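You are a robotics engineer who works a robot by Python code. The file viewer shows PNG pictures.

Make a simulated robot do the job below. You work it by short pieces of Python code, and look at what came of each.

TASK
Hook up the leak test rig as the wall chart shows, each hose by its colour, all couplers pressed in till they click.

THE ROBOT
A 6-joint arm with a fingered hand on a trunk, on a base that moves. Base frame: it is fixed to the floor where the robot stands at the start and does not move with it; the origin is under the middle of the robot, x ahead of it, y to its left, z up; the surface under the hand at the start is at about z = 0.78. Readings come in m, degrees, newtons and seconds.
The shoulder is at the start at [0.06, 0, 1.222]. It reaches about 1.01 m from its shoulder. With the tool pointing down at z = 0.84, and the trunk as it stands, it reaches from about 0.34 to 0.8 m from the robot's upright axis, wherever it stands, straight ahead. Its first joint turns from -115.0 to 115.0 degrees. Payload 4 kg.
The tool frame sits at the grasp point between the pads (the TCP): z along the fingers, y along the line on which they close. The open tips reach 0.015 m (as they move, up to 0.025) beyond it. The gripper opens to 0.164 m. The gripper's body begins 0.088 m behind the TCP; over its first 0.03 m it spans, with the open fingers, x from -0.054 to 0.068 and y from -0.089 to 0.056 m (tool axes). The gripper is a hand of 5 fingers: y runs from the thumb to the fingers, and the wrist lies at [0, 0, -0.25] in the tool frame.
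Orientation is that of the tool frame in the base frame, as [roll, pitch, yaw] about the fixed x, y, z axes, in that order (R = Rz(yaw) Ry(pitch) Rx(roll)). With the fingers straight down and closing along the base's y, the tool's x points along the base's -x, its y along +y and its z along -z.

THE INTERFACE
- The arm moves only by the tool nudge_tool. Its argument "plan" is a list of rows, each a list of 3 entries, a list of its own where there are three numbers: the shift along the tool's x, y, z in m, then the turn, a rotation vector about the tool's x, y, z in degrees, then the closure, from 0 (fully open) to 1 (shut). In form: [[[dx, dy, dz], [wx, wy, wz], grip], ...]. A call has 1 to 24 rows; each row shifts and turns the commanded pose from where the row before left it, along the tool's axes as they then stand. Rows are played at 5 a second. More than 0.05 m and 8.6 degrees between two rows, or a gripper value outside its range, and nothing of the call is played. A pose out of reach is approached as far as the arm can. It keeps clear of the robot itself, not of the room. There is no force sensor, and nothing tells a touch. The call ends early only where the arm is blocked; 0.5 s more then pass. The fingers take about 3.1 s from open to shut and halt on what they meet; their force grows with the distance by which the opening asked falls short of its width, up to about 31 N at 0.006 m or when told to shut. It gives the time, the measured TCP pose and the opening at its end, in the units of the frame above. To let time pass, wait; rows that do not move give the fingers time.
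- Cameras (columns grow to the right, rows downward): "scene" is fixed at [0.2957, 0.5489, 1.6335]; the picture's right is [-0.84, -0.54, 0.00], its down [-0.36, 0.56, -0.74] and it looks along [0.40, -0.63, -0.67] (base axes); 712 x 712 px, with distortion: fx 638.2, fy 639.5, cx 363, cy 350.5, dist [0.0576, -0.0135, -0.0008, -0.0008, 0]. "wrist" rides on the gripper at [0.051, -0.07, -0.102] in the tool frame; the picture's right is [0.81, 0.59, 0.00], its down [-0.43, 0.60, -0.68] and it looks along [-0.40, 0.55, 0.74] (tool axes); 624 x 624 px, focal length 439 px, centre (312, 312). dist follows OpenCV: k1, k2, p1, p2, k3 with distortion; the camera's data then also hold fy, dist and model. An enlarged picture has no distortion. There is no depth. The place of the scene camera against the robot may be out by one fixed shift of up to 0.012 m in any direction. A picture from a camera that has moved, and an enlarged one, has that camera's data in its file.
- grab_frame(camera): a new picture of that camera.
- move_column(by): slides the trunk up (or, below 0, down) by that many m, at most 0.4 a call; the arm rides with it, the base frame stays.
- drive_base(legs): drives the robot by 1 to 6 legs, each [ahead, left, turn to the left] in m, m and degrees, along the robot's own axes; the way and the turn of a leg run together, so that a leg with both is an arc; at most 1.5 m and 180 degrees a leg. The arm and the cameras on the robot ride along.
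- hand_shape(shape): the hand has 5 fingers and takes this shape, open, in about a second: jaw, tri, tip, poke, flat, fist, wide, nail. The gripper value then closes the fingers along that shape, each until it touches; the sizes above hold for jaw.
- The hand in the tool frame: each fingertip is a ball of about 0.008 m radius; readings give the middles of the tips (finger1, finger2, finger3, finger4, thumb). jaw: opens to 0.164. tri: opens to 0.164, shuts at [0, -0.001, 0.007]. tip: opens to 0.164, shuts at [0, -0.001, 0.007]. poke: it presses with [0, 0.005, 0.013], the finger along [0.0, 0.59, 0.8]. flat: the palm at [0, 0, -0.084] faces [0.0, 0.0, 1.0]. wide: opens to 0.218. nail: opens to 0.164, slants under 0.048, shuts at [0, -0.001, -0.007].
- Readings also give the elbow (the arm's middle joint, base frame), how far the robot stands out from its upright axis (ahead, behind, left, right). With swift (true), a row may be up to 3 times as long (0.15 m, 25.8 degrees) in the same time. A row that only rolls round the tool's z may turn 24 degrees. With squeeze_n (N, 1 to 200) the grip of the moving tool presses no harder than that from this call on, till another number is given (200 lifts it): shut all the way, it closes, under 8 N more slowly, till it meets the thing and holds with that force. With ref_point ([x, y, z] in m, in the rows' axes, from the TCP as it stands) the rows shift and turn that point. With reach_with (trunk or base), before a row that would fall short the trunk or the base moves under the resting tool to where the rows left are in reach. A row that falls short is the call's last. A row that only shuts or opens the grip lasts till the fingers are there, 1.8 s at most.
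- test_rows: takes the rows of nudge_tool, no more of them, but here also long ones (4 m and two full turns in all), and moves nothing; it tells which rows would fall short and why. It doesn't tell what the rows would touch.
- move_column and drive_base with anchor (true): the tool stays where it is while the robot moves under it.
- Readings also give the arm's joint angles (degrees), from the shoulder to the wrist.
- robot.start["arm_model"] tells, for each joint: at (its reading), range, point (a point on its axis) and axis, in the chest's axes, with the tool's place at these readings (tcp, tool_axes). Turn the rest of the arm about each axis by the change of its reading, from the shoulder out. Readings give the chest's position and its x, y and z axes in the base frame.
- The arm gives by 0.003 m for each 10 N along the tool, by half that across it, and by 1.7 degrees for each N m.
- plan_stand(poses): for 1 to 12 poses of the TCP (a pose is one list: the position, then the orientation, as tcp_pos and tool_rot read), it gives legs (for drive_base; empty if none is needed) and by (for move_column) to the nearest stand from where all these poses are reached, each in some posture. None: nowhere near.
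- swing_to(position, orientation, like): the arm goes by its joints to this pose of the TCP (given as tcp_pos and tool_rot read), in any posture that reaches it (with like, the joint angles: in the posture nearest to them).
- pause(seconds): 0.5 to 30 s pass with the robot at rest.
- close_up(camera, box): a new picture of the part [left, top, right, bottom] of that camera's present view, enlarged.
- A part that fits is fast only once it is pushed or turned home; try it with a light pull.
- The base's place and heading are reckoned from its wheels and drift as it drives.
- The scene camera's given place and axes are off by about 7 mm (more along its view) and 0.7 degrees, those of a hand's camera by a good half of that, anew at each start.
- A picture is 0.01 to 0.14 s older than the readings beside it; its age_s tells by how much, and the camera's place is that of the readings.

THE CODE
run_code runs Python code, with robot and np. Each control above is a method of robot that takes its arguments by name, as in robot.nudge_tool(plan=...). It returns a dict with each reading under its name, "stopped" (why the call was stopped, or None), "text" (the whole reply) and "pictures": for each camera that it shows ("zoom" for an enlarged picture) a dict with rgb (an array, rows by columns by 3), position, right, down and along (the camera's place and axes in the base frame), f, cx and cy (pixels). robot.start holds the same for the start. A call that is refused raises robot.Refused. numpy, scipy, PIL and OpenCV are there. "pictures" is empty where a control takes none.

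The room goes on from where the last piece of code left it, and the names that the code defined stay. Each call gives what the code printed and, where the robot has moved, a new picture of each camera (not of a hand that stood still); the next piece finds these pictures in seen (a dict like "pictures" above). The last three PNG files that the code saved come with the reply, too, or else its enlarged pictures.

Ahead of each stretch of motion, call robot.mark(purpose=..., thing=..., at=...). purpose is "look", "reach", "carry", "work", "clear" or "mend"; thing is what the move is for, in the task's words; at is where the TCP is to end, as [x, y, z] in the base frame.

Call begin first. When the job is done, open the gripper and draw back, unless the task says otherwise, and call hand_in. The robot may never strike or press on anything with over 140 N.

Request:
begin()

```text
The code runs in /workdir/runs/start0.
time_s: 0.0
tcp_pos: [0.5145, -0.0644, 1.1784]
tool_rot: [179.9, -0.1, 180.0]
finger_gap: 0.1641
shape: jaw
fingertips: [[0.0851, -0.0275, 0.0072], [0.0529, 0.0734, 0.007], [-0.0533, 0.0726, 0.0072], [-0.0848, -0.0284, 0.007], [-0.0008, -0.0898, 0.0075]]
joint angles: [8.1, 6.2, 0.0, 109.3, 0.0, 64.4, -98.1]
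elbow: [0.1348, -0.0146, 1.5663]
trunk travel left (down, up): [-0.75, 0.24]
robot x, y, heading: [0.0039, 0.0004, -0.0]
stands out: [0.612, 0.308, 0.308, 0.308]
chest position: [0.0023, -0.0, 1.2212]
chest axes: [[1.0, 0.0, -0.001], [0.0, 1.0, -0.0007], [0.001, 0.0007, 1.0]]
at 0 s; pictures: scene, wrist
```

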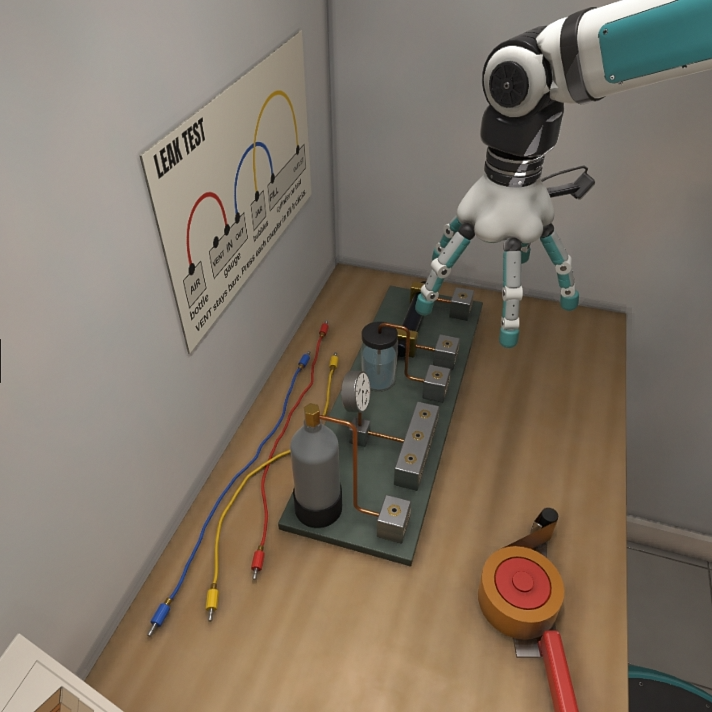

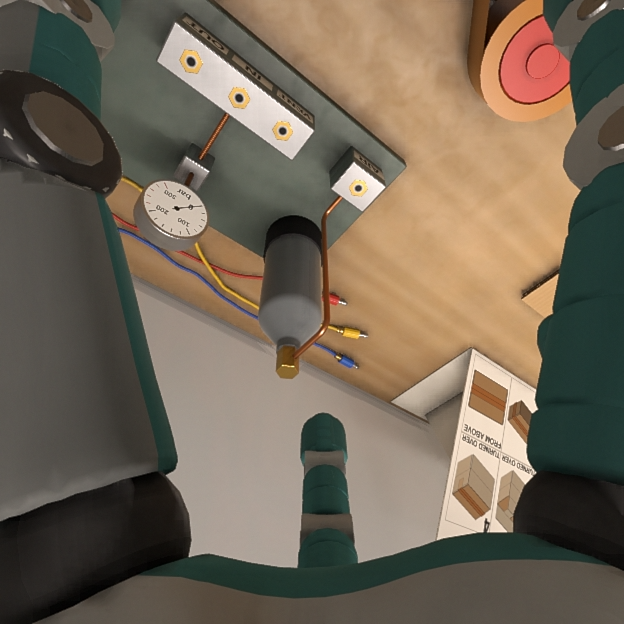

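```python
import numpy as np, json
from PIL import Image
print(robot.start.keys())
print(robot.start['arm_model'])
for k,v in robot.start['pictures'].items():
    print(k,{a:b for a,b in v.items() if a!='rgb'})
r=robot.close_up(camera='scene',box=[130,20,330,360])
print(r['text'])
Image.fromarray(r['pictures']['zoom']['rgb']).save('chart.png')
r=robot.close_up(camera='scene',box=[280,270,500,490])
Image.fromarray(r['pictures']['zoom']['rgb']).save('rig1.png')
r=robot.close_up(camera='scene',box=[130,430,350,650])
Image.fromarray(r['pictures']['zoom']['rgb']).save('rig2.png')
print({a:b for a,b in r['pictures']['zoom'].items() if a!='rgb'}, r['pictures']['zoom']['rgb'].shape)
```

```text
dict_keys(['stopped', 'text', 'time_s', 'tcp_pos', 'tool_rot', 'finger_gap', 'shape', 'fingertips', 'joint angles', 'elbow', 'trunk travel left (down, up)', 'robot x, y, heading', 'stands out', 'chest position', 'chest axes', 'pictures', 'arm_model'])
{'at': [8.12, 6.24, 0.0, 109.33, -0.01, 64.42, -98.12], 'range': [[-112.0, 112.0], [-18.0, 155.0], [0.0, 0.0], [2.0, 147.0], [-164.0, 164.0], [-81.0, 81.0], [-172.0, 172.0]], 'point': [[0.0589, -0.0007, -0.0996], [0.0588, -0.0008, 0.0004], [0.07, -0.0025, 0.1056], [0.1347, -0.0119, 0.3469], [0.2669, -0.0308, 0.3263], [0.5125, -0.0657, 0.2079], [0.5126, -0.0657, 0.1379]], 'axis': [[0.001, 0.0007, -1.0], [0.1413, 0.99, 0.0008], [0.0, 0.0, 0.0], [0.1413, 0.99, 0.0008], [0.8934, -0.1271, -0.4309], [0.1412, 0.99, 0.0007], [0.0011, 0.0006, -1.0]], 'slides': [False, False, False, False, False, False, False], 'tcp': [0.5128, -0.0656, -0.0421], 'tool_axes': [[-1.0, 0.0, -0.0011], [0.0, 1.0, 0.0006], [0.0011, 0.0006, -1.0]]}
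scene {'position': array([0.2957, 0.5489, 1.6335]), 'right': array([-0.8429, -0.538 ,  0.    ]), 'down': array([-0.359 ,  0.5624, -0.7449]), 'along': array([ 0.4007, -0.6279, -0.6672]), 'f': 638.2, 'cx': 363.0, 'cy': 350.5, 'fy': 639.5, 'dist': array([ 0.0576, -0.0135, -0.0008, -0.0008,  0.    ]), 'model': 'radial', 'age_s': 0.11}
wrist {'position': array([ 0.4638, -0.1336,  1.2806]), 'right': array([-8.098e-01,  5.866e-01,  5.000e-04]), 'down': array([0.433 , 0.5971, 0.6753]), 'along': array([ 0.3959,  0.5471, -0.7375]), 'f': 439.2, 'cx': 312.0, 'cy': 312.0, 'age_s': 0.013}
2.13 times; it has an f, cx and cy of its own
{'position': array([0.2957, 0.5489, 1.6335]), 'right': array([-0.8429, -0.538 ,  0.    ]), 'down': array([-0.359 ,  0.5624, -0.7449]), 'along': array([ 0.4007, -0.6279, -0.6672]), 'f': 2082.6, 'cx': 753.6, 'cy': -255.2, 'age_s': 0.11} (712, 712, 3)
at 0 s; pictures: chart.png, rig1.png, rig2.png
```

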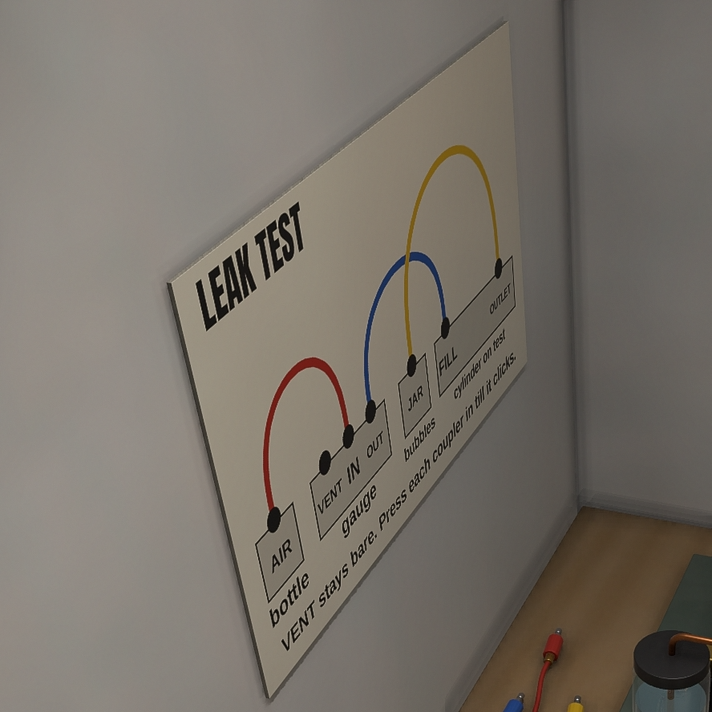

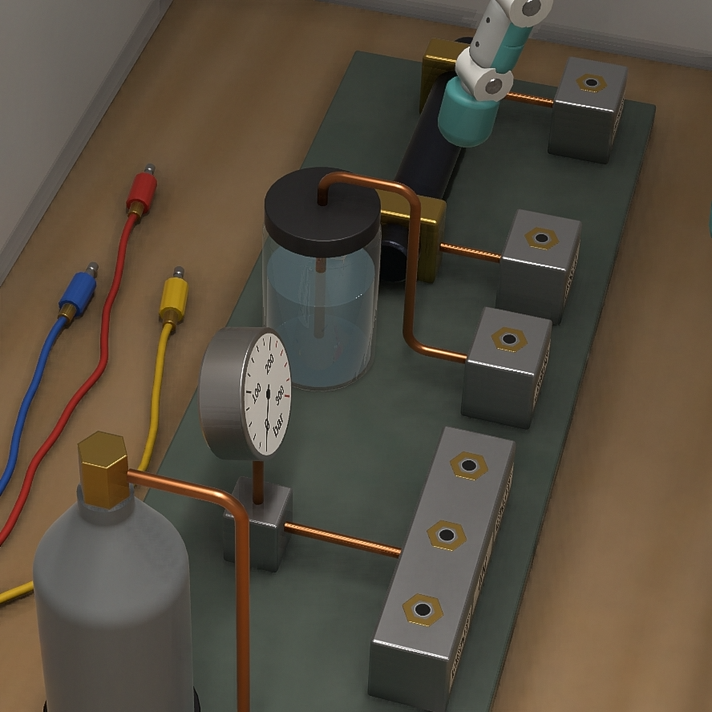

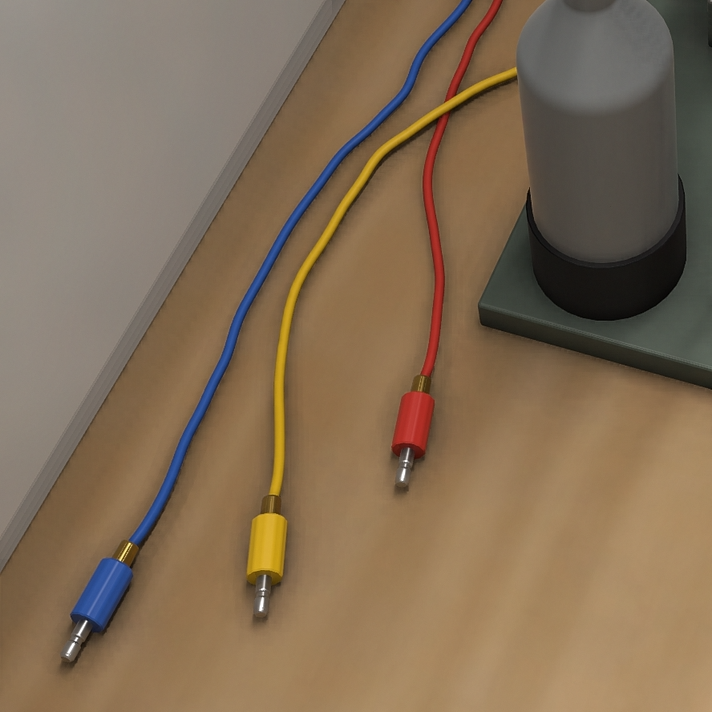

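```python
Z={}
def zoom(cam,box,name):
    r=robot.close_up(camera=cam,box=box)
    p=r['pictures']['zoom']; Z[name]=p
    Image.fromarray(p['rgb']).save(name+'.png')
    return p
zoom('wrist',[140,0,420,280],'w1')
zoom('wrist',[270,260,400,390],'w2')
zoom('scene',[290,310,410,430],'s3')
```

```text
at 0 s; pictures: w1.png, w2.png, s3.png
```

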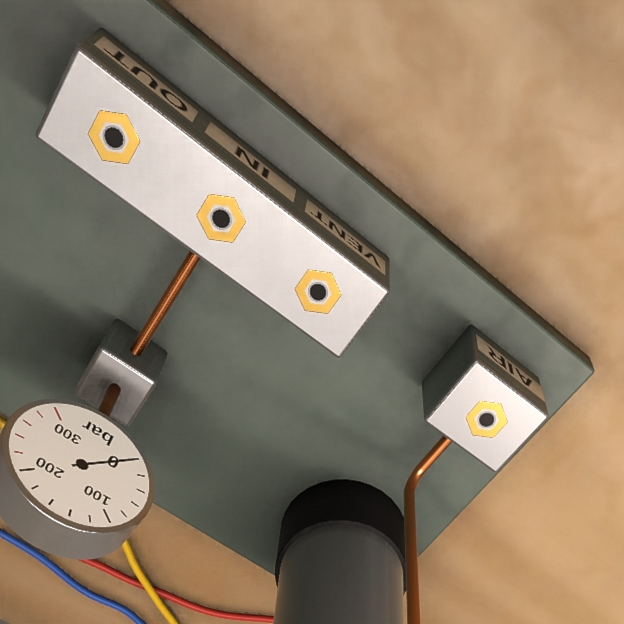

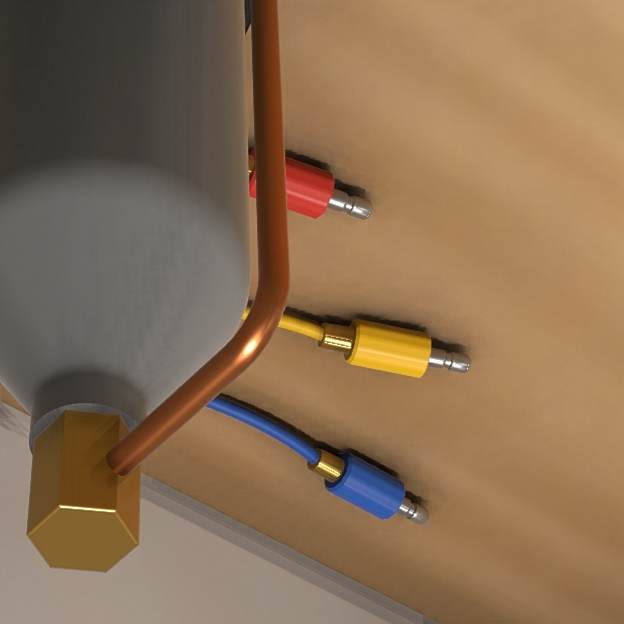

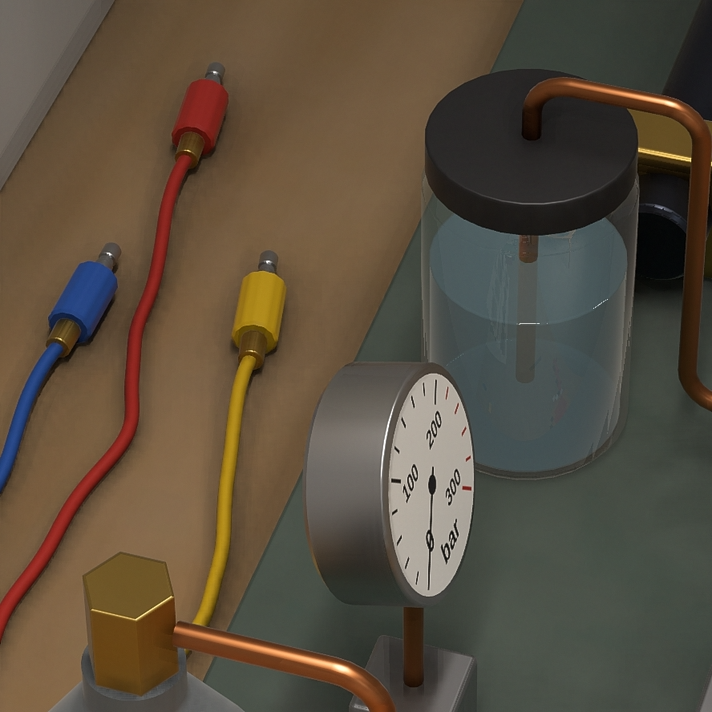

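```python
import cv2
from scipy.spatial.transform import Rotation as Rot
np.set_printoptions(precision=4,suppress=True,linewidth=150)
def ray(p,u,v):
    if 'dist' in p and p.get('dist') is not None:
        K=np.array([[p['f'],0,p['cx']],[0,p.get('fy',p['f']),p['cy']],[0,0,1]])
        x,y=cv2.undistortPoints(np.array([[[u,v]]],float),K,np.array(p['dist']))[0,0]
    else:
        x=(u-p['cx'])/p['f']; y=(v-p['cy'])/p.get('fy',p['f'])
    d=np.array(p['right'])*x+np.array(p['down'])*y+np.array(p['along'])
    return np.array(p['position']),d/np.linalg.norm(d)
def onz(p,u,v,z):
    o,d=ray(p,u,v); return o+d*(z-o[2])/d[2]
def tri(*obs):
    A=np.zeros((3,3));b=np.zeros(3);rs=[]
    for p,u,v in obs:
        o,d=ray(p,u,v); M=np.eye(3)-np.outer(d,d);A+=M;b+=M@o;rs.append((o,M))
    X=np.linalg.solve(A,b)
    return X,[round(float(np.linalg.norm(M@(X-o))),4) for o,M in rs]
def proj(p,X):
    d=np.array(X)-p['position']; c=np.array([d@p['right'],d@p['down'],d@p['along']])
    x,y=c[0]/c[2],c[1]/c[2]
    if p.get('dist') is not None:
        k1,k2,p1,p2,k3=p['dist']; r2=x*x+y*y; k=1+k1*r2+k2*r2*r2+k3*r2**3
        x,y=x*k+2*p1*x*y+p2*(r2+2*x*x), y*k+p1*(r2+2*y*y)+2*p2*x*y
    return np.array([p['cx']+p['f']*x,p['cy']+p.get('fy',p['f'])*y])
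S0=robot.start['pictures']['scene'];W0=robot.start['pictures']['wrist']
r1=zoom('scene',[280,270,500,490],'rig1'); r2=zoom('scene',[130,430,350,650],'rig2'); r3=zoom('scene',[270,390,450,570],'rig3')
print('OUT',tri((r1,468.5,465),(Z['w1'],114,137)))
print('IN',tri((r1,446,535),(Z['w1'],221,218)))
print('VENT',tri((r1,423,609.5),(Z['w1'],318,292)))
print('AIR',tri((S0,394.5,511),(Z['w1'],486.5,419.5)))
print('red tip',tri((r2,402,485),(Z['w2'],368,210)))
print('yel tip',tri((r2,261,613),(Z['w2'],467,364)))
print('blu tip',tri((r2,69,657),(Z['w2'],424,517)))
print('yel ferr',tri((r2,272,497),(Z['w2'],323,335)))
print('blu ferr',tri((r2,131,543),(Z['w2'],315,459)))
print('bottle top',tri((Z['s3'],128,583),(Z['w2'],83,539)))
print('gauge ctr',tri((Z['s3'],432,485),(Z['w1'],82,464)))
print('board corner',tri((S0,412,562),(Z['w1'],594,371)))
```

```text
OUT (array([ 0.6029, -0.1165,  0.8453]), [0.0048, 0.0048])
IN (array([ 0.5897, -0.0693,  0.8446]), [0.0043, 0.0043])
VENT (array([ 0.576 , -0.0219,  0.8448]), [0.0041, 0.0041])
AIR (array([0.5489, 0.0733, 0.8434]), [0.0037, 0.0037])
red tip (array([0.6725, 0.2445, 0.7927]), [0.0018, 0.0018])
yel tip (array([0.6835, 0.3201, 0.7936]), [0.0008, 0.0008])
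blu tip (array([0.7354, 0.3761, 0.7952]), [0.0004, 0.0004])
yel ferr (array([0.7138, 0.2798, 0.7951]), [0.0007, 0.0007])
blu ferr (array([0.7492, 0.3276, 0.7957]), [0.0005, 0.0005])
bottle top (array([0.6611, 0.1038, 1.0227]), [0.0024, 0.0024])
gauge ctr (array([ 0.6773, -0.0432,  0.9198]), [0.0041, 0.0041])
board corner (array([0.4995, 0.1051, 0.7966]), [0.0036, 0.0036])
at 0 s; pictures: rig1.png, rig2.png, rig3.png
```

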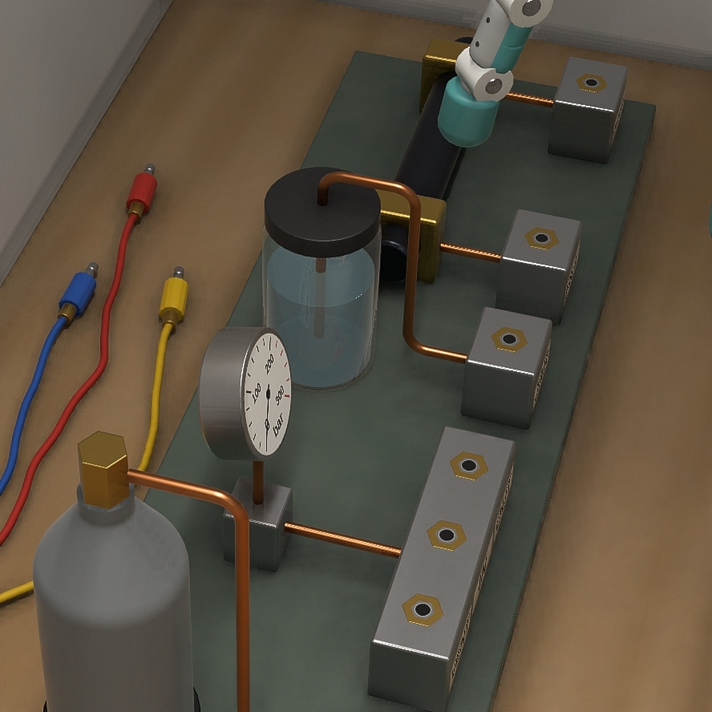

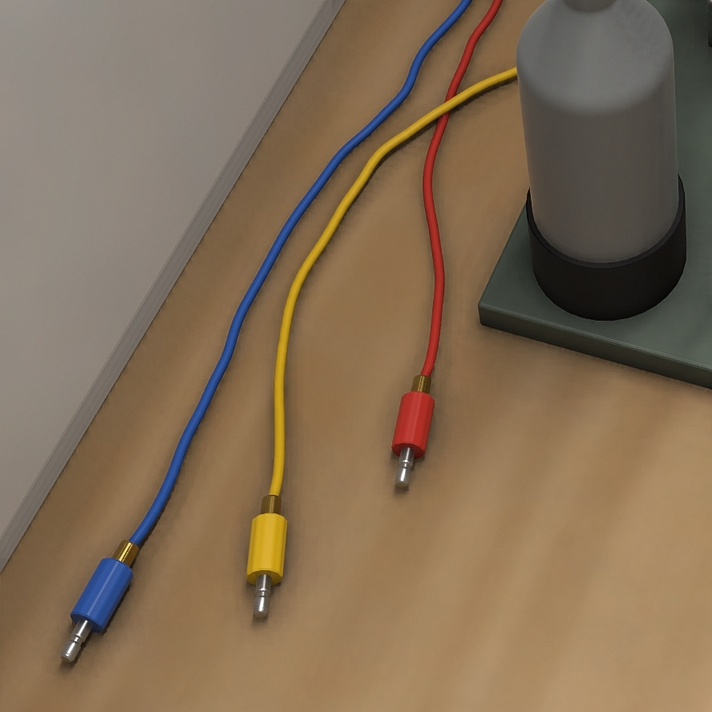

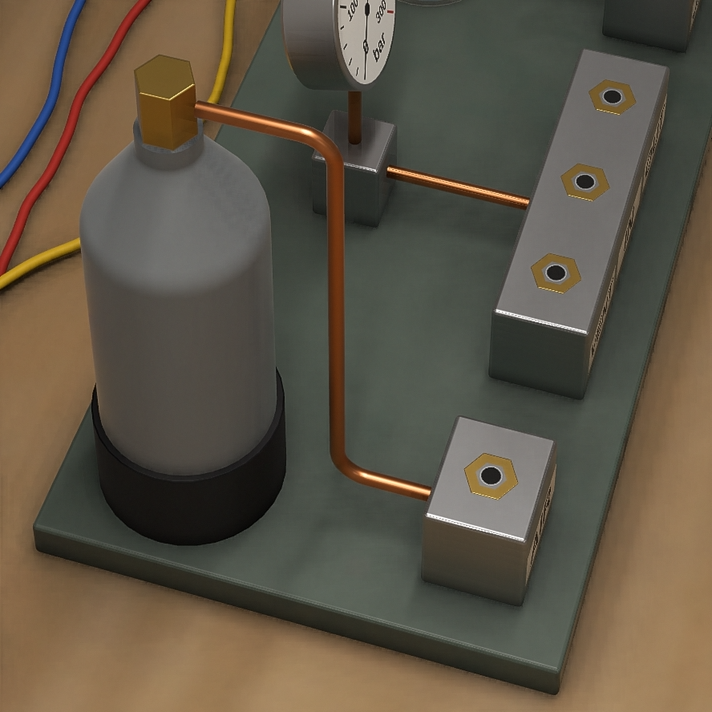

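```python
def ortho(p,z,xr,yr,res=0.001):
    xs=np.arange(xr[1],xr[0],-res); ys=np.arange(yr[1],yr[0],-res)
    X,Y=np.meshgrid(xs,ys,indexing='ij')
    P=np.stack([X,Y,np.full_like(X,z)],-1)-p['position']
    c=np.stack([P@p['right'],P@p['down'],P@p['along']],-1)
    x=c[...,0]/c[...,2];y=c[...,1]/c[...,2]
    if p.get('dist') is not None:
        k1,k2,p1,p2,k3=p['dist']; r2=x*x+y*y; k=1+k1*r2+k2*r2*r2
        x,y=x*k+2*p1*x*y+p2*(r2+2*x*x), y*k+p1*(r2+2*y*y)+2*p2*x*y
    u=(p['cx']+p['f']*x).astype(np.float32);v=(p['cy']+p.get('fy',p['f'])*y).astype(np.float32)
    im=cv2.remap(np.ascontiguousarray(p['rgb']),u,v,cv2.INTER_CUBIC)
    for gx in np.arange(np.ceil(xr[0]*10)/10,xr[1],0.1):
        r=int(round((xr[1]-gx)/res)); cv2.line(im,(0,r),(im.shape[1],r),(255,255,255),1); cv2.putText(im,'x%.1f'%gx,(2,r-2),0,0.4,(255,255,0),1)
    for gy in np.arange(np.ceil(yr[0]*10)/10,yr[1],0.1):
        cc=int(round((yr[1]-gy)/res)); cv2.line(im,(cc,0),(cc,im.shape[0]),(255,255,255),1); cv2.putText(im,'y%.1f'%gy,(cc+2,12),0,0.4,(255,255,0),1)
    return im
Image.fromarray(ortho(S0,0.788,(0.2,1.1),(-0.7,0.6),0.0012)).save('o.png')
for n,(u,v) in dict(JAR=(509,339),FILL=(542,238),OUTLET=(591,82),OUT=(468.5,465),IN=(446,535),VENT=(423,609.5)).items(): print(n,onz(r1,u,v,0.84))
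print('AIR',onz(r3,491.5,475.5,0.84))
for n,(u,v) in dict(redtip=(216,69),redf=(186,160),blutip=(112,250),bluf=(59,345),yeltip=(268,258),yelf=(251,359)).items(): print(n,onz(Z['s3'],u,v,0.788))
for n,(u,v) in dict(redtip=(402,485),redf=(423,378),blutip=(69,657),bluf=(131,543),yeltip=(261,613),yelf=(272,497)).items(): print(n,onz(r2,u,v,0.788))
# fingertips check
Rt=Rot.from_euler('xyz',robot.start['tool_rot'],degrees=True).as_matrix()
for t in robot.start['fingertips']:
    X=np.array(robot.start['tcp_pos'])+Rt@t; print(X,proj(S0,X))
zoom('scene',[400,200,600,400],'h')
```

```text
JAR [ 0.6258 -0.2146  0.84  ]
FILL [ 0.6489 -0.3001  0.84  ]
OUTLET [ 0.6911 -0.4517  0.84  ]
OUT [ 0.5998 -0.1199  0.84  ]
IN [ 0.5867 -0.0721  0.84  ]
VENT [ 0.5733 -0.0249  0.84  ]
AIR [0.5471 0.0701 0.84  ]
redtip [ 0.9166 -0.282   0.788 ]
redf [ 0.897  -0.2361  0.788 ]
blutip [ 0.8911 -0.1852  0.788 ]
bluf [ 0.8784 -0.1387  0.788 ]
yeltip [ 0.8451 -0.2099  0.788 ]
yelf [ 0.8222 -0.1668  0.788 ]
redtip [0.6726 0.243  0.788 ]
redf [0.6981 0.1974 0.788 ]
blutip [0.7387 0.3747 0.788 ]
bluf [0.7528 0.3257 0.788 ]
yeltip [0.6852 0.3187 0.788 ]
yelf [0.7165 0.2777 0.788 ]
[ 0.4294 -0.0919  1.1713] [557.7349 296.5519]
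[0.4616 0.009  1.1716] [497.9951 333.2925]
[0.5678 0.0082 1.1712] [414.922  301.9489]
[ 0.5993 -0.0928  1.1712] [431.5633 253.9353]
[ 0.5153 -0.1542  1.1707] [510.661  251.2121]
at 0 s; pictures: o.png, h.png
```

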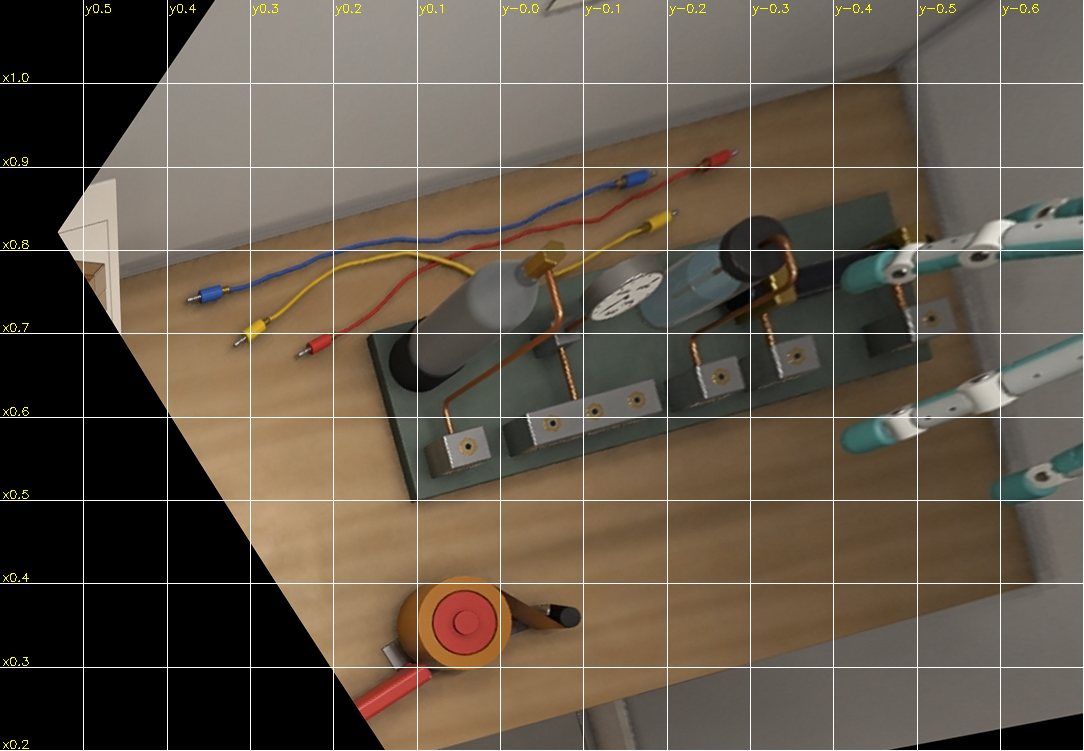

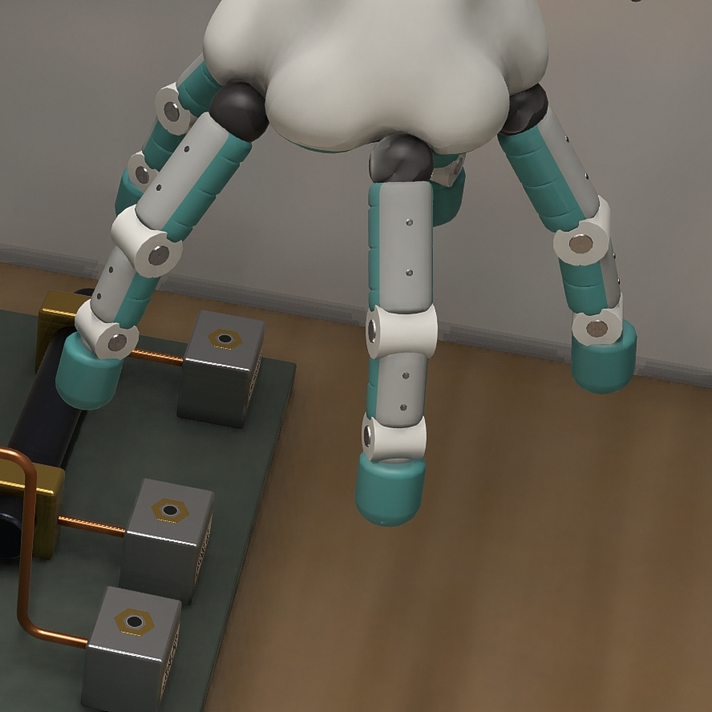

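```python
p=zoom('scene',[400,0,700,300],'h2')
tcp0=np.array(robot.start['tcp_pos'])
im=p['rgb'].copy()
for t in [[0.051,-0.07,-0.102],[0,0,-0.25],[0,0,-0.088],[0,0,-0.135],[0,0,-0.18]]:
    u,v=proj(p,tcp0+Rt@np.array(t)); cv2.circle(im,(int(u+25),int(v+6)),4,(255,0,0),-1); print(t,u,v, 'mm/px',((tcp0+Rt@np.array(t)-p['position'])@p['along'])/p['f']*1000)
Image.fromarray(im).save('h2.png')
zoom('scene',[140,540,280,660],'c1')
zoom('wrist',[315,290,385,380],'c2')
```

```text
[0.051, -0.07, -0.102] 386.3070662112897 448.31159751274816 mm/px 0.476642474090413
[0, 0, -0.25] 277.95389774236276 146.88986469472945 mm/px 0.3971979093849451
[0, 0, -0.088] 223.1703377201553 508.12585515514473 mm/px 0.46738167217694304
[0, 0, -0.135] 237.2928958016045 415.0034612413685 mm/px 0.4470197163051905
[0, 0, -0.18] 252.0750923793902 317.5314930123505 mm/px 0.42752422664074663
at 0 s; pictures: h2.png, c1.png, c2.png
```

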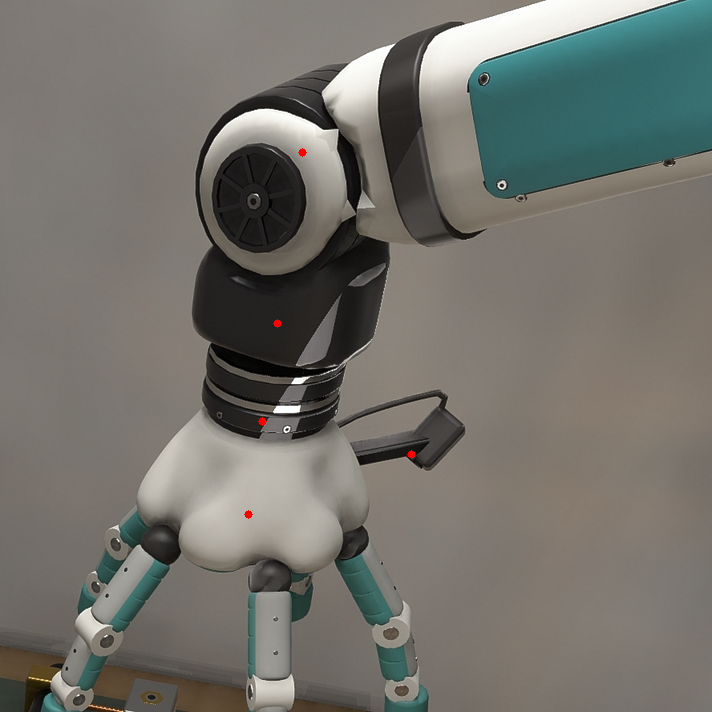

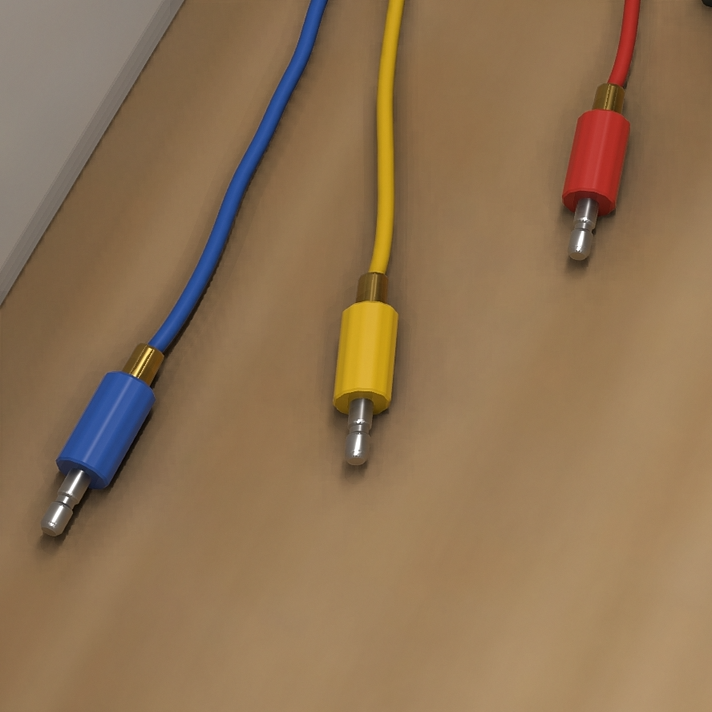

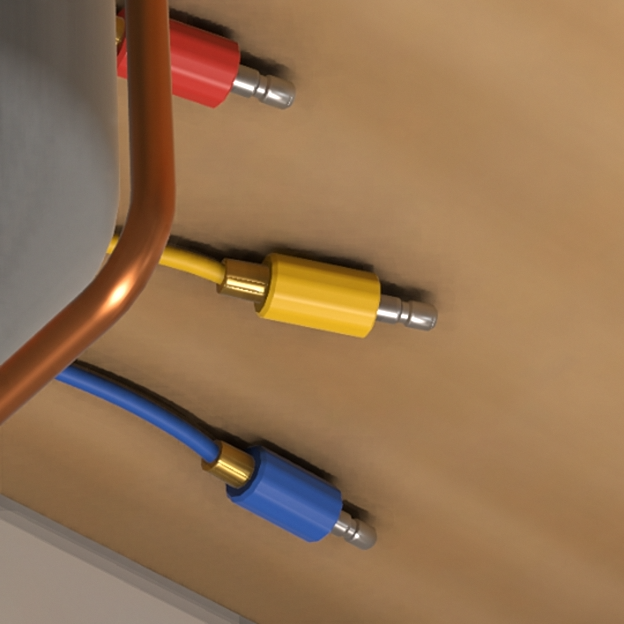

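```python
c1=Z['c1']
pts=dict(tip=(356.5,463),front=(362,402),rear=(371,310),ferr=(374,279),L=(337,360),R=(395,364),fL=(357,290),fR=(389,292),pL=(349,420),pR=(372,421),hL=(377,200),hR=(394,200))
P={k:onz(c1,*v,0.788) for k,v in pts.items()}
d=lambda a,b:round(np.linalg.norm(P[a]-P[b])*1000,1)
print('pin',d('tip','front'),'body',d('front','rear'),'ferr',d('rear','ferr'))
dep=(P['front']-c1['position'])@c1['along']; s=dep/c1['f']*1000
print('mm/px',s,'body dia',58*s,'ferr',32*s,'pin',23*s,'hose',17*s)
c2=Z['c2']
pts=dict(tip=(437,317),front=(372,306),rear=(264,287),ferr=(222,277))
P={k:onz(c2,*v,0.792) for k,v in pts.items()}
print('pin',d('tip','front'),'body',d('front','rear'),'ferr',d('rear','ferr'))
dep=(P['front']-c2['position'])@c2['along']; s=dep/c2['f']*1000
print('mm/px',s,'body dia',67*s,'ferr',36*s,'pin',27*s)

AM=robot.start['arm_model']
JI=[0,1,3,4,5,6]
q0=np.array(AM['at'])[JI]; JR=np.array(AM['range'])[JI]; JP=np.array(AM['point'])[JI]; JA=np.array(AM['axis'])[JI]; JA/=np.linalg.norm(JA,axis=1)[:,None]
T0=np.eye(4); T0[:3,:3]=Rot.from_matrix(np.array(AM['tool_axes']).T).as_matrix(); T0[:3,3]=AM['tcp']
def fk(q,chest,allp=False):
    T=chest.copy(); pts=[];axs=[]
    for i in range(6):
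        pts.append(T[:3,:3]@JP[i]+T[:3,3]); axs.append(T[:3,:3]@JA[i])
        R=Rot.from_rotvec(JA[i]*np.radians(q[i]-q0[i])).as_matrix(); E=np.eye(4);E[:3,:3]=R;E[:3,3]=JP[i]-R@JP[i]; T=T@E
    T=T@T0
    return (T,np.array(pts),np.array(axs)) if allp else T
def chestT(r):
    T=np.eye(4);T[:3,:3]=Rot.from_matrix(np.array(r['chest axes']).T).as_matrix();T[:3,3]=r['chest position'];return T
def poseT(r):
    T=np.eye(4);T[:3,:3]=Rot.from_euler('xyz',r['tool_rot'],degrees=True).as_matrix();T[:3,3]=r['tcp_pos'];return T
def ik(Tg,q,chest,it=60):
    q=np.array(q,float)
    for _ in range(it):
        T,pts,axs=fk(q,chest,True)
        e=np.r_[Tg[:3,3]-T[:3,3],0.3*Rot.from_matrix(Tg[:3,:3]@T[:3,:3].T).as_rotvec()]
        if np.linalg.norm(e)<2e-5:break
        J=np.vstack([np.cross(axs,T[:3,3]-pts).T,0.3*axs.T])
        dq=J.T@np.linalg.solve(J@J.T+1e-5*np.eye(6),e); m=np.abs(dq).max()
        if m>0.3:dq*=0.3/m
        q+=np.degrees(dq)
    return q,np.linalg.norm(e)
CH=chestT(robot.start); print(fk(q0,CH)); print(poseT(robot.start))
import inspect
print([m for m in dir(robot) if not m.startswith('_')])
```

```text
pin 16.7 body 26.1 ferr 9.1
mm/px 0.26712211459282453 body dia 15.493082646383822 ferr 8.547907666970385 pin 6.143808635634964 hose 4.541075948078017
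pin 15.6 body 25.7 ferr 10.2
mm/px 0.2281175610814672 body dia 15.283876592458302 ferr 8.212232198932819 pin 6.159174149199615
[[-1.     -0.      0.0001  0.5151]
 [-0.      1.     -0.0001 -0.0656]
 [-0.0001 -0.0001 -1.      1.1786]
 [ 0.      0.      0.      1.    ]]
[[-1.      0.     -0.0017  0.5145]
 [ 0.      1.      0.0017 -0.0644]
 [ 0.0017  0.0017 -1.      1.1784]
 [ 0.      0.      0.      1.    ]]
['Refused', 'start']
at 0 s; pictures: none, as the robot has not moved
```

```python
from scipy.optimize import least_squares
def meta(p): return {k:v for k,v in p.items() if k!='rgb'}
OBS=[]   # (cam, station, meta, u, v, name or known xyz, sigma in rad)
def add(cam,p,u,v,name,sig=0.0008,st=0): OBS.append((cam,st,meta(p),u,v,name,sig))
CAL=dict(scene=np.zeros(6),wrist=np.zeros(6)); DRIFT={0:np.zeros(3)}; LM={}
def Dm(d):
    T=np.eye(4); T[:3,:3]=Rot.from_euler('z',d[2]).as_matrix(); T[:2,3]=d[:2]; return T
def corr(p,cam,st=0,cal=None,drift=None):
    c=(cal or CAL)[cam]; R=np.array([p['right'],p['down'],p['along']]).T
    pos=np.array(p['position'])+R@c[:3]; R=R@Rot.from_rotvec(c[3:]).as_matrix()
    if cam=='wrist':
        D=Dm((drift or DRIFT)[st]); pos=D[:3,:3]@pos+D[:3,3]; R=D[:3,:3]@R
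    q=dict(p); q.update(position=pos,right=R[:,0],down=R[:,1],along=R[:,2]); return q
EXTRA=[]
def ba(verbose=True):
    names=sorted({o[5] for o in OBS if isinstance(o[5],str)})
    sts=sorted({o[1] for o in OBS if o[1]!=0})
    for s in sts: DRIFT.setdefault(s,np.zeros(3))
    for n in names:
        if n not in LM:
            ob=[(corr(o[2],o[0],o[1]),o[3],o[4]) for o in OBS if isinstance(o[5],str) and o[5]==n]
            LM[n]=tri(*ob)[0] if len(ob)>1 else onz(*ob[0],0.82)
    x0=np.r_[CAL['scene'],CAL['wrist'],np.concatenate([DRIFT[s] for s in sts]+[np.zeros(0)]),np.concatenate([LM[n] for n in names])]
    def un(x):
        cal=dict(scene=x[:6],wrist=x[6:12]); dr={0:np.zeros(3)}
        for i,s in enumerate(sts): dr[s]=x[12+3*i:15+3*i]
        k=12+3*len(sts); return cal,dr,{n:x[k+3*i:k+3*i+3] for i,n in enumerate(names)}
    def res(x):
        cal,dr,lm=un(x); r=[]
        for cam,st,p,u,v,n,sig in OBS:
            if isinstance(n,str): X=lm[n]
            else: D=Dm(dr[st]); X=D[:3,:3]@n+D[:3,3]
            r+=list((proj(corr(p,cam,st,cal,dr),X)-[u,v])/p['f']/sig)
        r+=list(x[:3]/0.007)+list(x[3:6]/0.008)+list(x[6:9]/0.003)+list(x[9:12]/0.005)
        for s in sts: r+=list(dr[s]/[0.02,0.02,0.02])
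        for f in EXTRA: r+=list(f(lm))
        return np.array(r)
    s=least_squares(res,x0,x_scale=0.001,loss='soft_l1',f_scale=2.)
    cal,dr,lm=un(s.x); CAL.update(cal); DRIFT.update(dr); LM.update(lm)
    r=res(s.x); cov=np.linalg.inv(s.jac.T@s.jac+1e-3*np.eye(len(x0))); sd=np.sqrt(np.diag(cov))
    if verbose:
        print('scene',CAL['scene'],'\nwrist',CAL['wrist'],sd[6:12],'\ndrift',DRIFT)
        k=12+3*len(sts)
        for i,n in enumerate(names): print(n,LM[n],sd[k+3*i:k+3*i+3])
        rr=np.linalg.norm(r[:2*len(OBS)].reshape(-1,2),axis=1); print('rms',np.sqrt((rr**2).mean()),[(i,OBS[i][0],OBS[i][5] if isinstance(OBS[i][5],str) else 'k',round(rr[i],1)) for i in np.argsort(-rr)[:5]])
def dark(p,u,v,rad):
    g=p['rgb'].astype(float).mean(2)
    for _ in range(2):
        yy,xx=np.mgrid[:g.shape[0],:g.shape[1]]; m=(xx-u)**2+(yy-v)**2<rad**2
        lo,hi=np.percentile(g[m],5),np.percentile(g[m],90); w=m*np.clip(((lo+hi)/2-g)/(hi-lo)*4+0.5,0,1)
        u,v=(w*xx).sum()/w.sum(),(w*yy).sum()/w.sum()
    return u,v
w1=Z['w1'];w2=Z['w2']
for n,(u,v) in dict(JAR=(509,339),FILL=(542,238),OUTLET=(591,82),OUT=(468.5,465),IN=(446,535),VENT=(423,609.5)).items():
    uv=dark(r1,u,v,9 if n!='OUTLET' else 7); add('scene',r1,*uv,n,0.0004)
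add('scene',r3,*dark(r3,491.5,475.5,12),'AIR',0.0004)
for n,(u,v) in dict(OUT=(114,137),IN=(221,218),VENT=(318,292),AIR=(486.5,419.5)).items(): add('wrist',w1,*dark(w1,u,v,11),n,0.0006)
add('scene',c1,356.5,459,'yLtip');add('wrist',c2,432,317,'yLtip')
add('scene',c1,52,528,'bLtip');add('wrist',c2,368,537,'bLtip')
add('scene',c1,579,254,'rLtip');add('wrist',c2,289,95,'rLtip')
add('scene',Z['s3'],128,583,'bottle');add('wrist',w2,83,539,'bottle')
add('scene',Z['s3'],432,485,'gauge');add('wrist',w1,82,464,'gauge')
add('scene',r3,560,673,'bcorner');add('wrist',w1,594,371,'bcorner',0.002)
ft=[tcp0+Rt@np.array(t) for t in robot.start['fingertips']]
add('scene',Z['h'],603,366,ft[0],0.002);add('scene',Z['h'],388,499,ft[1],0.002);add('scene',Z['h'],87,383,ft[2],0.002)
PORTS=['AIR','VENT','IN','OUT','JAR','FILL','OUTLET']
EXTRA.append(lambda lm:[(lm[n][2]-lm['IN'][2])/0.0002 for n in PORTS if n!='IN'])
EXTRA.append(lambda lm:[(lm[n][2]-lm['yLtip'][2])/0.001 for n in ['bLtip','rLtip']])
ba()
```

```text
scene [-0.0042 -0.0027  0.0048  0.0045 -0.0079 -0.0096] 
wrist [-0.0029  0.0027  0.0004 -0.003  -0.0037  0.0023] [0.0027 0.0028 0.0018 0.0045 0.0048 0.0042] 
drift {0: array([0., 0., 0.])}
AIR [0.5577 0.0724 0.8497] [0.0025 0.0029 0.0049]
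FILL [ 0.6639 -0.2948  0.8497] [0.0034 0.0051 0.0049]
IN [ 0.5986 -0.0689  0.8497] [0.0027 0.0034 0.0049]
JAR [ 0.6394 -0.2102  0.8497] [0.0031 0.0044 0.0049]
OUT [ 0.6123 -0.1161  0.8497] [0.0028 0.0037 0.0049]
OUTLET [ 0.7075 -0.4456  0.8497] [0.0041 0.0064 0.0049]
VENT [ 0.585  -0.0218  0.8497] [0.0026 0.0032 0.0049]
bLtip [0.7435 0.3761 0.7974] [0.0045 0.0039 0.0063]
bcorner [0.5082 0.1034 0.8051] [0.0025 0.003  0.0055]
bottle [0.67   0.105  1.0247] [0.0027 0.0027 0.0035]
gauge [ 0.6876 -0.043   0.9212] [0.0031 0.0033 0.0044]
rLtip [0.6802 0.2437 0.7972] [0.0037 0.0032 0.006 ]
yLtip [0.6909 0.3197 0.7972] [0.0039 0.0035 0.0061]
rms 0.2559915522664466 [(np.int64(23), 'scene', 'k', np.float64(0.7)), (np.int64(24), 'scene', 'k', np.float64(0.4)), (np.int64(25), 'scene', 'k', np.float64(0.4)), (np.int64(17), 'scene', 'bottle', np.float64(0.4)), (np.int64(19), 'scene', 'gauge', np.float64(0.4))]
at 0 s; pictures: none, as the robot has not moved
```

```python
dv=LM['OUTLET']-LM['AIR']; PSI=np.arctan2(dv[0],-dv[1]); print(np.degrees(PSI))
EA=np.array([np.cos(PSI),np.sin(PSI),0]);EB=np.array([-np.sin(PSI),np.cos(PSI),0]);UP=np.array([0,0,1.])
rig=lambda X:np.array([X@EA,X@EB,X[2]])
unrig=lambda a,b,z:a*EA+b*EB+z*UP
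for n in LM: print(n,rig(LM[n]))
Sc=corr(S0,'scene'); ZT=0.789
for n,uv in dict(wall1=(88,680),wall2=(200,483),corner=(337,264),side=(626,314),front=(627,700),b1=(279,525),b2=(392,287),b3=(481,302)).items(): print(n,rig(onz(Sc,*uv,ZT+(0.015 if n[0]=='b' else 0))))
s3=corr(Z['s3'],'scene')
CP={}
for n,(u,v) in dict(redtip=(216,69),redf=(186,160),blutip=(112,250),bluf=(59,345),yeltip=(268,258),yelf=(251,359)).items(): CP[n]=onz(s3,u,v,ZT+0.0075);print(n,CP[n],rig(CP[n]))
# jar top: on the line b = b of JAR
def onb(p,u,v,b):
    o,d=ray(p,u,v); return o+d*(b-o@EB)/(d@EB)
bj=rig(LM['JAR'])[1]
for n,uv in dict(lid=(532,135),pipetop=(560,87),pipebend=(700,125),lidL=(426,135)).items(): print(n,rig(onb(s3,*uv,bj)))
bi=rig(LM['IN'])[1]
for n,uv in dict(gtop=(428,366),gback=(345,364)).items(): print(n,rig(onb(s3,*uv,bi)))
r3c=corr(r3,'scene'); bA=rig(LM['AIR'])[1]
for n,uv in dict(pbend=(330,140),pbot=(338,470),bL=(81,230),bR=(271,230)).items(): print(n,rig(onb(r3c,*uv,bA)))
r1c=corr(r1,'scene'); bF=rig(LM['FILL'])[1]
for n,uv in dict(clampR=(443,207),).items(): print(n,rig(onb(r1c,*uv,bF)))
for n,uv in dict(c1=(460,417),c2=(555,440),c3=(529,542),c4=(425,516)).items(): print(n,rig(onz(r3c,*uv,LM['AIR'][2]))-rig(LM['AIR']))
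print('tape',tri((Sc,522,581),(corr(W0,'wrist'),543,61)), rig(tri((Sc,522,581),(corr(W0,'wrist'),543,61))[0]))
zoom('scene',[60,380,360,712],'wl');zoom('scene',[250,200,450,400],'wr')
```

```text
16.13211472048713
AIR [ 0.5558 -0.0854  0.8497]
FILL [ 0.5558 -0.4677  0.8497]
IN [ 0.5559 -0.2325  0.8497]
JAR [ 0.5559 -0.3796  0.8497]
OUT [ 0.5559 -0.2816  0.8497]
OUTLET [ 0.5558 -0.6246  0.8497]
VENT [ 0.5559 -0.1835  0.8497]
bLtip [0.8187 0.1547 0.7974]
bcorner [ 0.5169 -0.0419  0.8051]
bottle [ 0.6728 -0.0853  1.0247]
gauge [ 0.6486 -0.2323  0.9212]
rLtip [0.7211 0.0451 0.7972]
yLtip [0.7525 0.1151 0.7972]
wall1 [0.8647 0.2215 0.789 ]
wall2 [ 0.8757 -0.0841  0.789 ]
corner [ 0.868  -0.7405  0.789 ]
side [ 0.2241 -0.7421  0.789 ]
front [0.225  0.0486 0.789 ]
b1 [ 0.7196 -0.0406  0.804 ]
b2 [ 0.716  -0.6707  0.804 ]
b3 [ 0.5204 -0.6744  0.804 ]
redtip [ 0.93   -0.2755  0.7965] [ 0.8168 -0.5231  0.7965]
redf [ 0.9098 -0.23    0.7965] [ 0.8101 -0.4737  0.7965]
blutip [ 0.9032 -0.1793  0.7965] [ 0.8178 -0.4231  0.7965]
bluf [ 0.8898 -0.133   0.7965] [ 0.8178 -0.375   0.7965]
yeltip [ 0.8577 -0.2044  0.7965] [ 0.7672 -0.4347  0.7965]
yelf [ 0.8343 -0.1617  0.7965] [ 0.7566 -0.3871  0.7965]
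lid [ 0.6631 -0.3796  0.9196]
pipetop [ 0.6551 -0.3796  0.9397]
pipebend [ 0.6133 -0.3796  0.9357]
lidL [ 0.6955 -0.3796  0.9115]
gtop [ 0.6495 -0.2325  0.9636]
gback [ 0.672  -0.2325  0.958 ]
pbend [ 0.6159 -0.0854  1.0119]
pbot [ 0.6142 -0.0854  0.828 ]
bL [ 0.7095 -0.0854  0.9332]
bR [ 0.6375 -0.0854  0.9588]
clampR [ 0.6145 -0.4677  0.8581]
c1 [ 0.0175 -0.0213  0.    ]
c2 [-0.0187 -0.0219  0.    ]
c3 [-0.0203  0.0229  0.    ]
c4 [0.018  0.0235 0.    ]
tape (array([0.3622, 0.0687, 0.8437]), [0.001, 0.001]) [ 0.367  -0.0346  0.8437]
at 0 s; pictures: wl.png, wr.png
```

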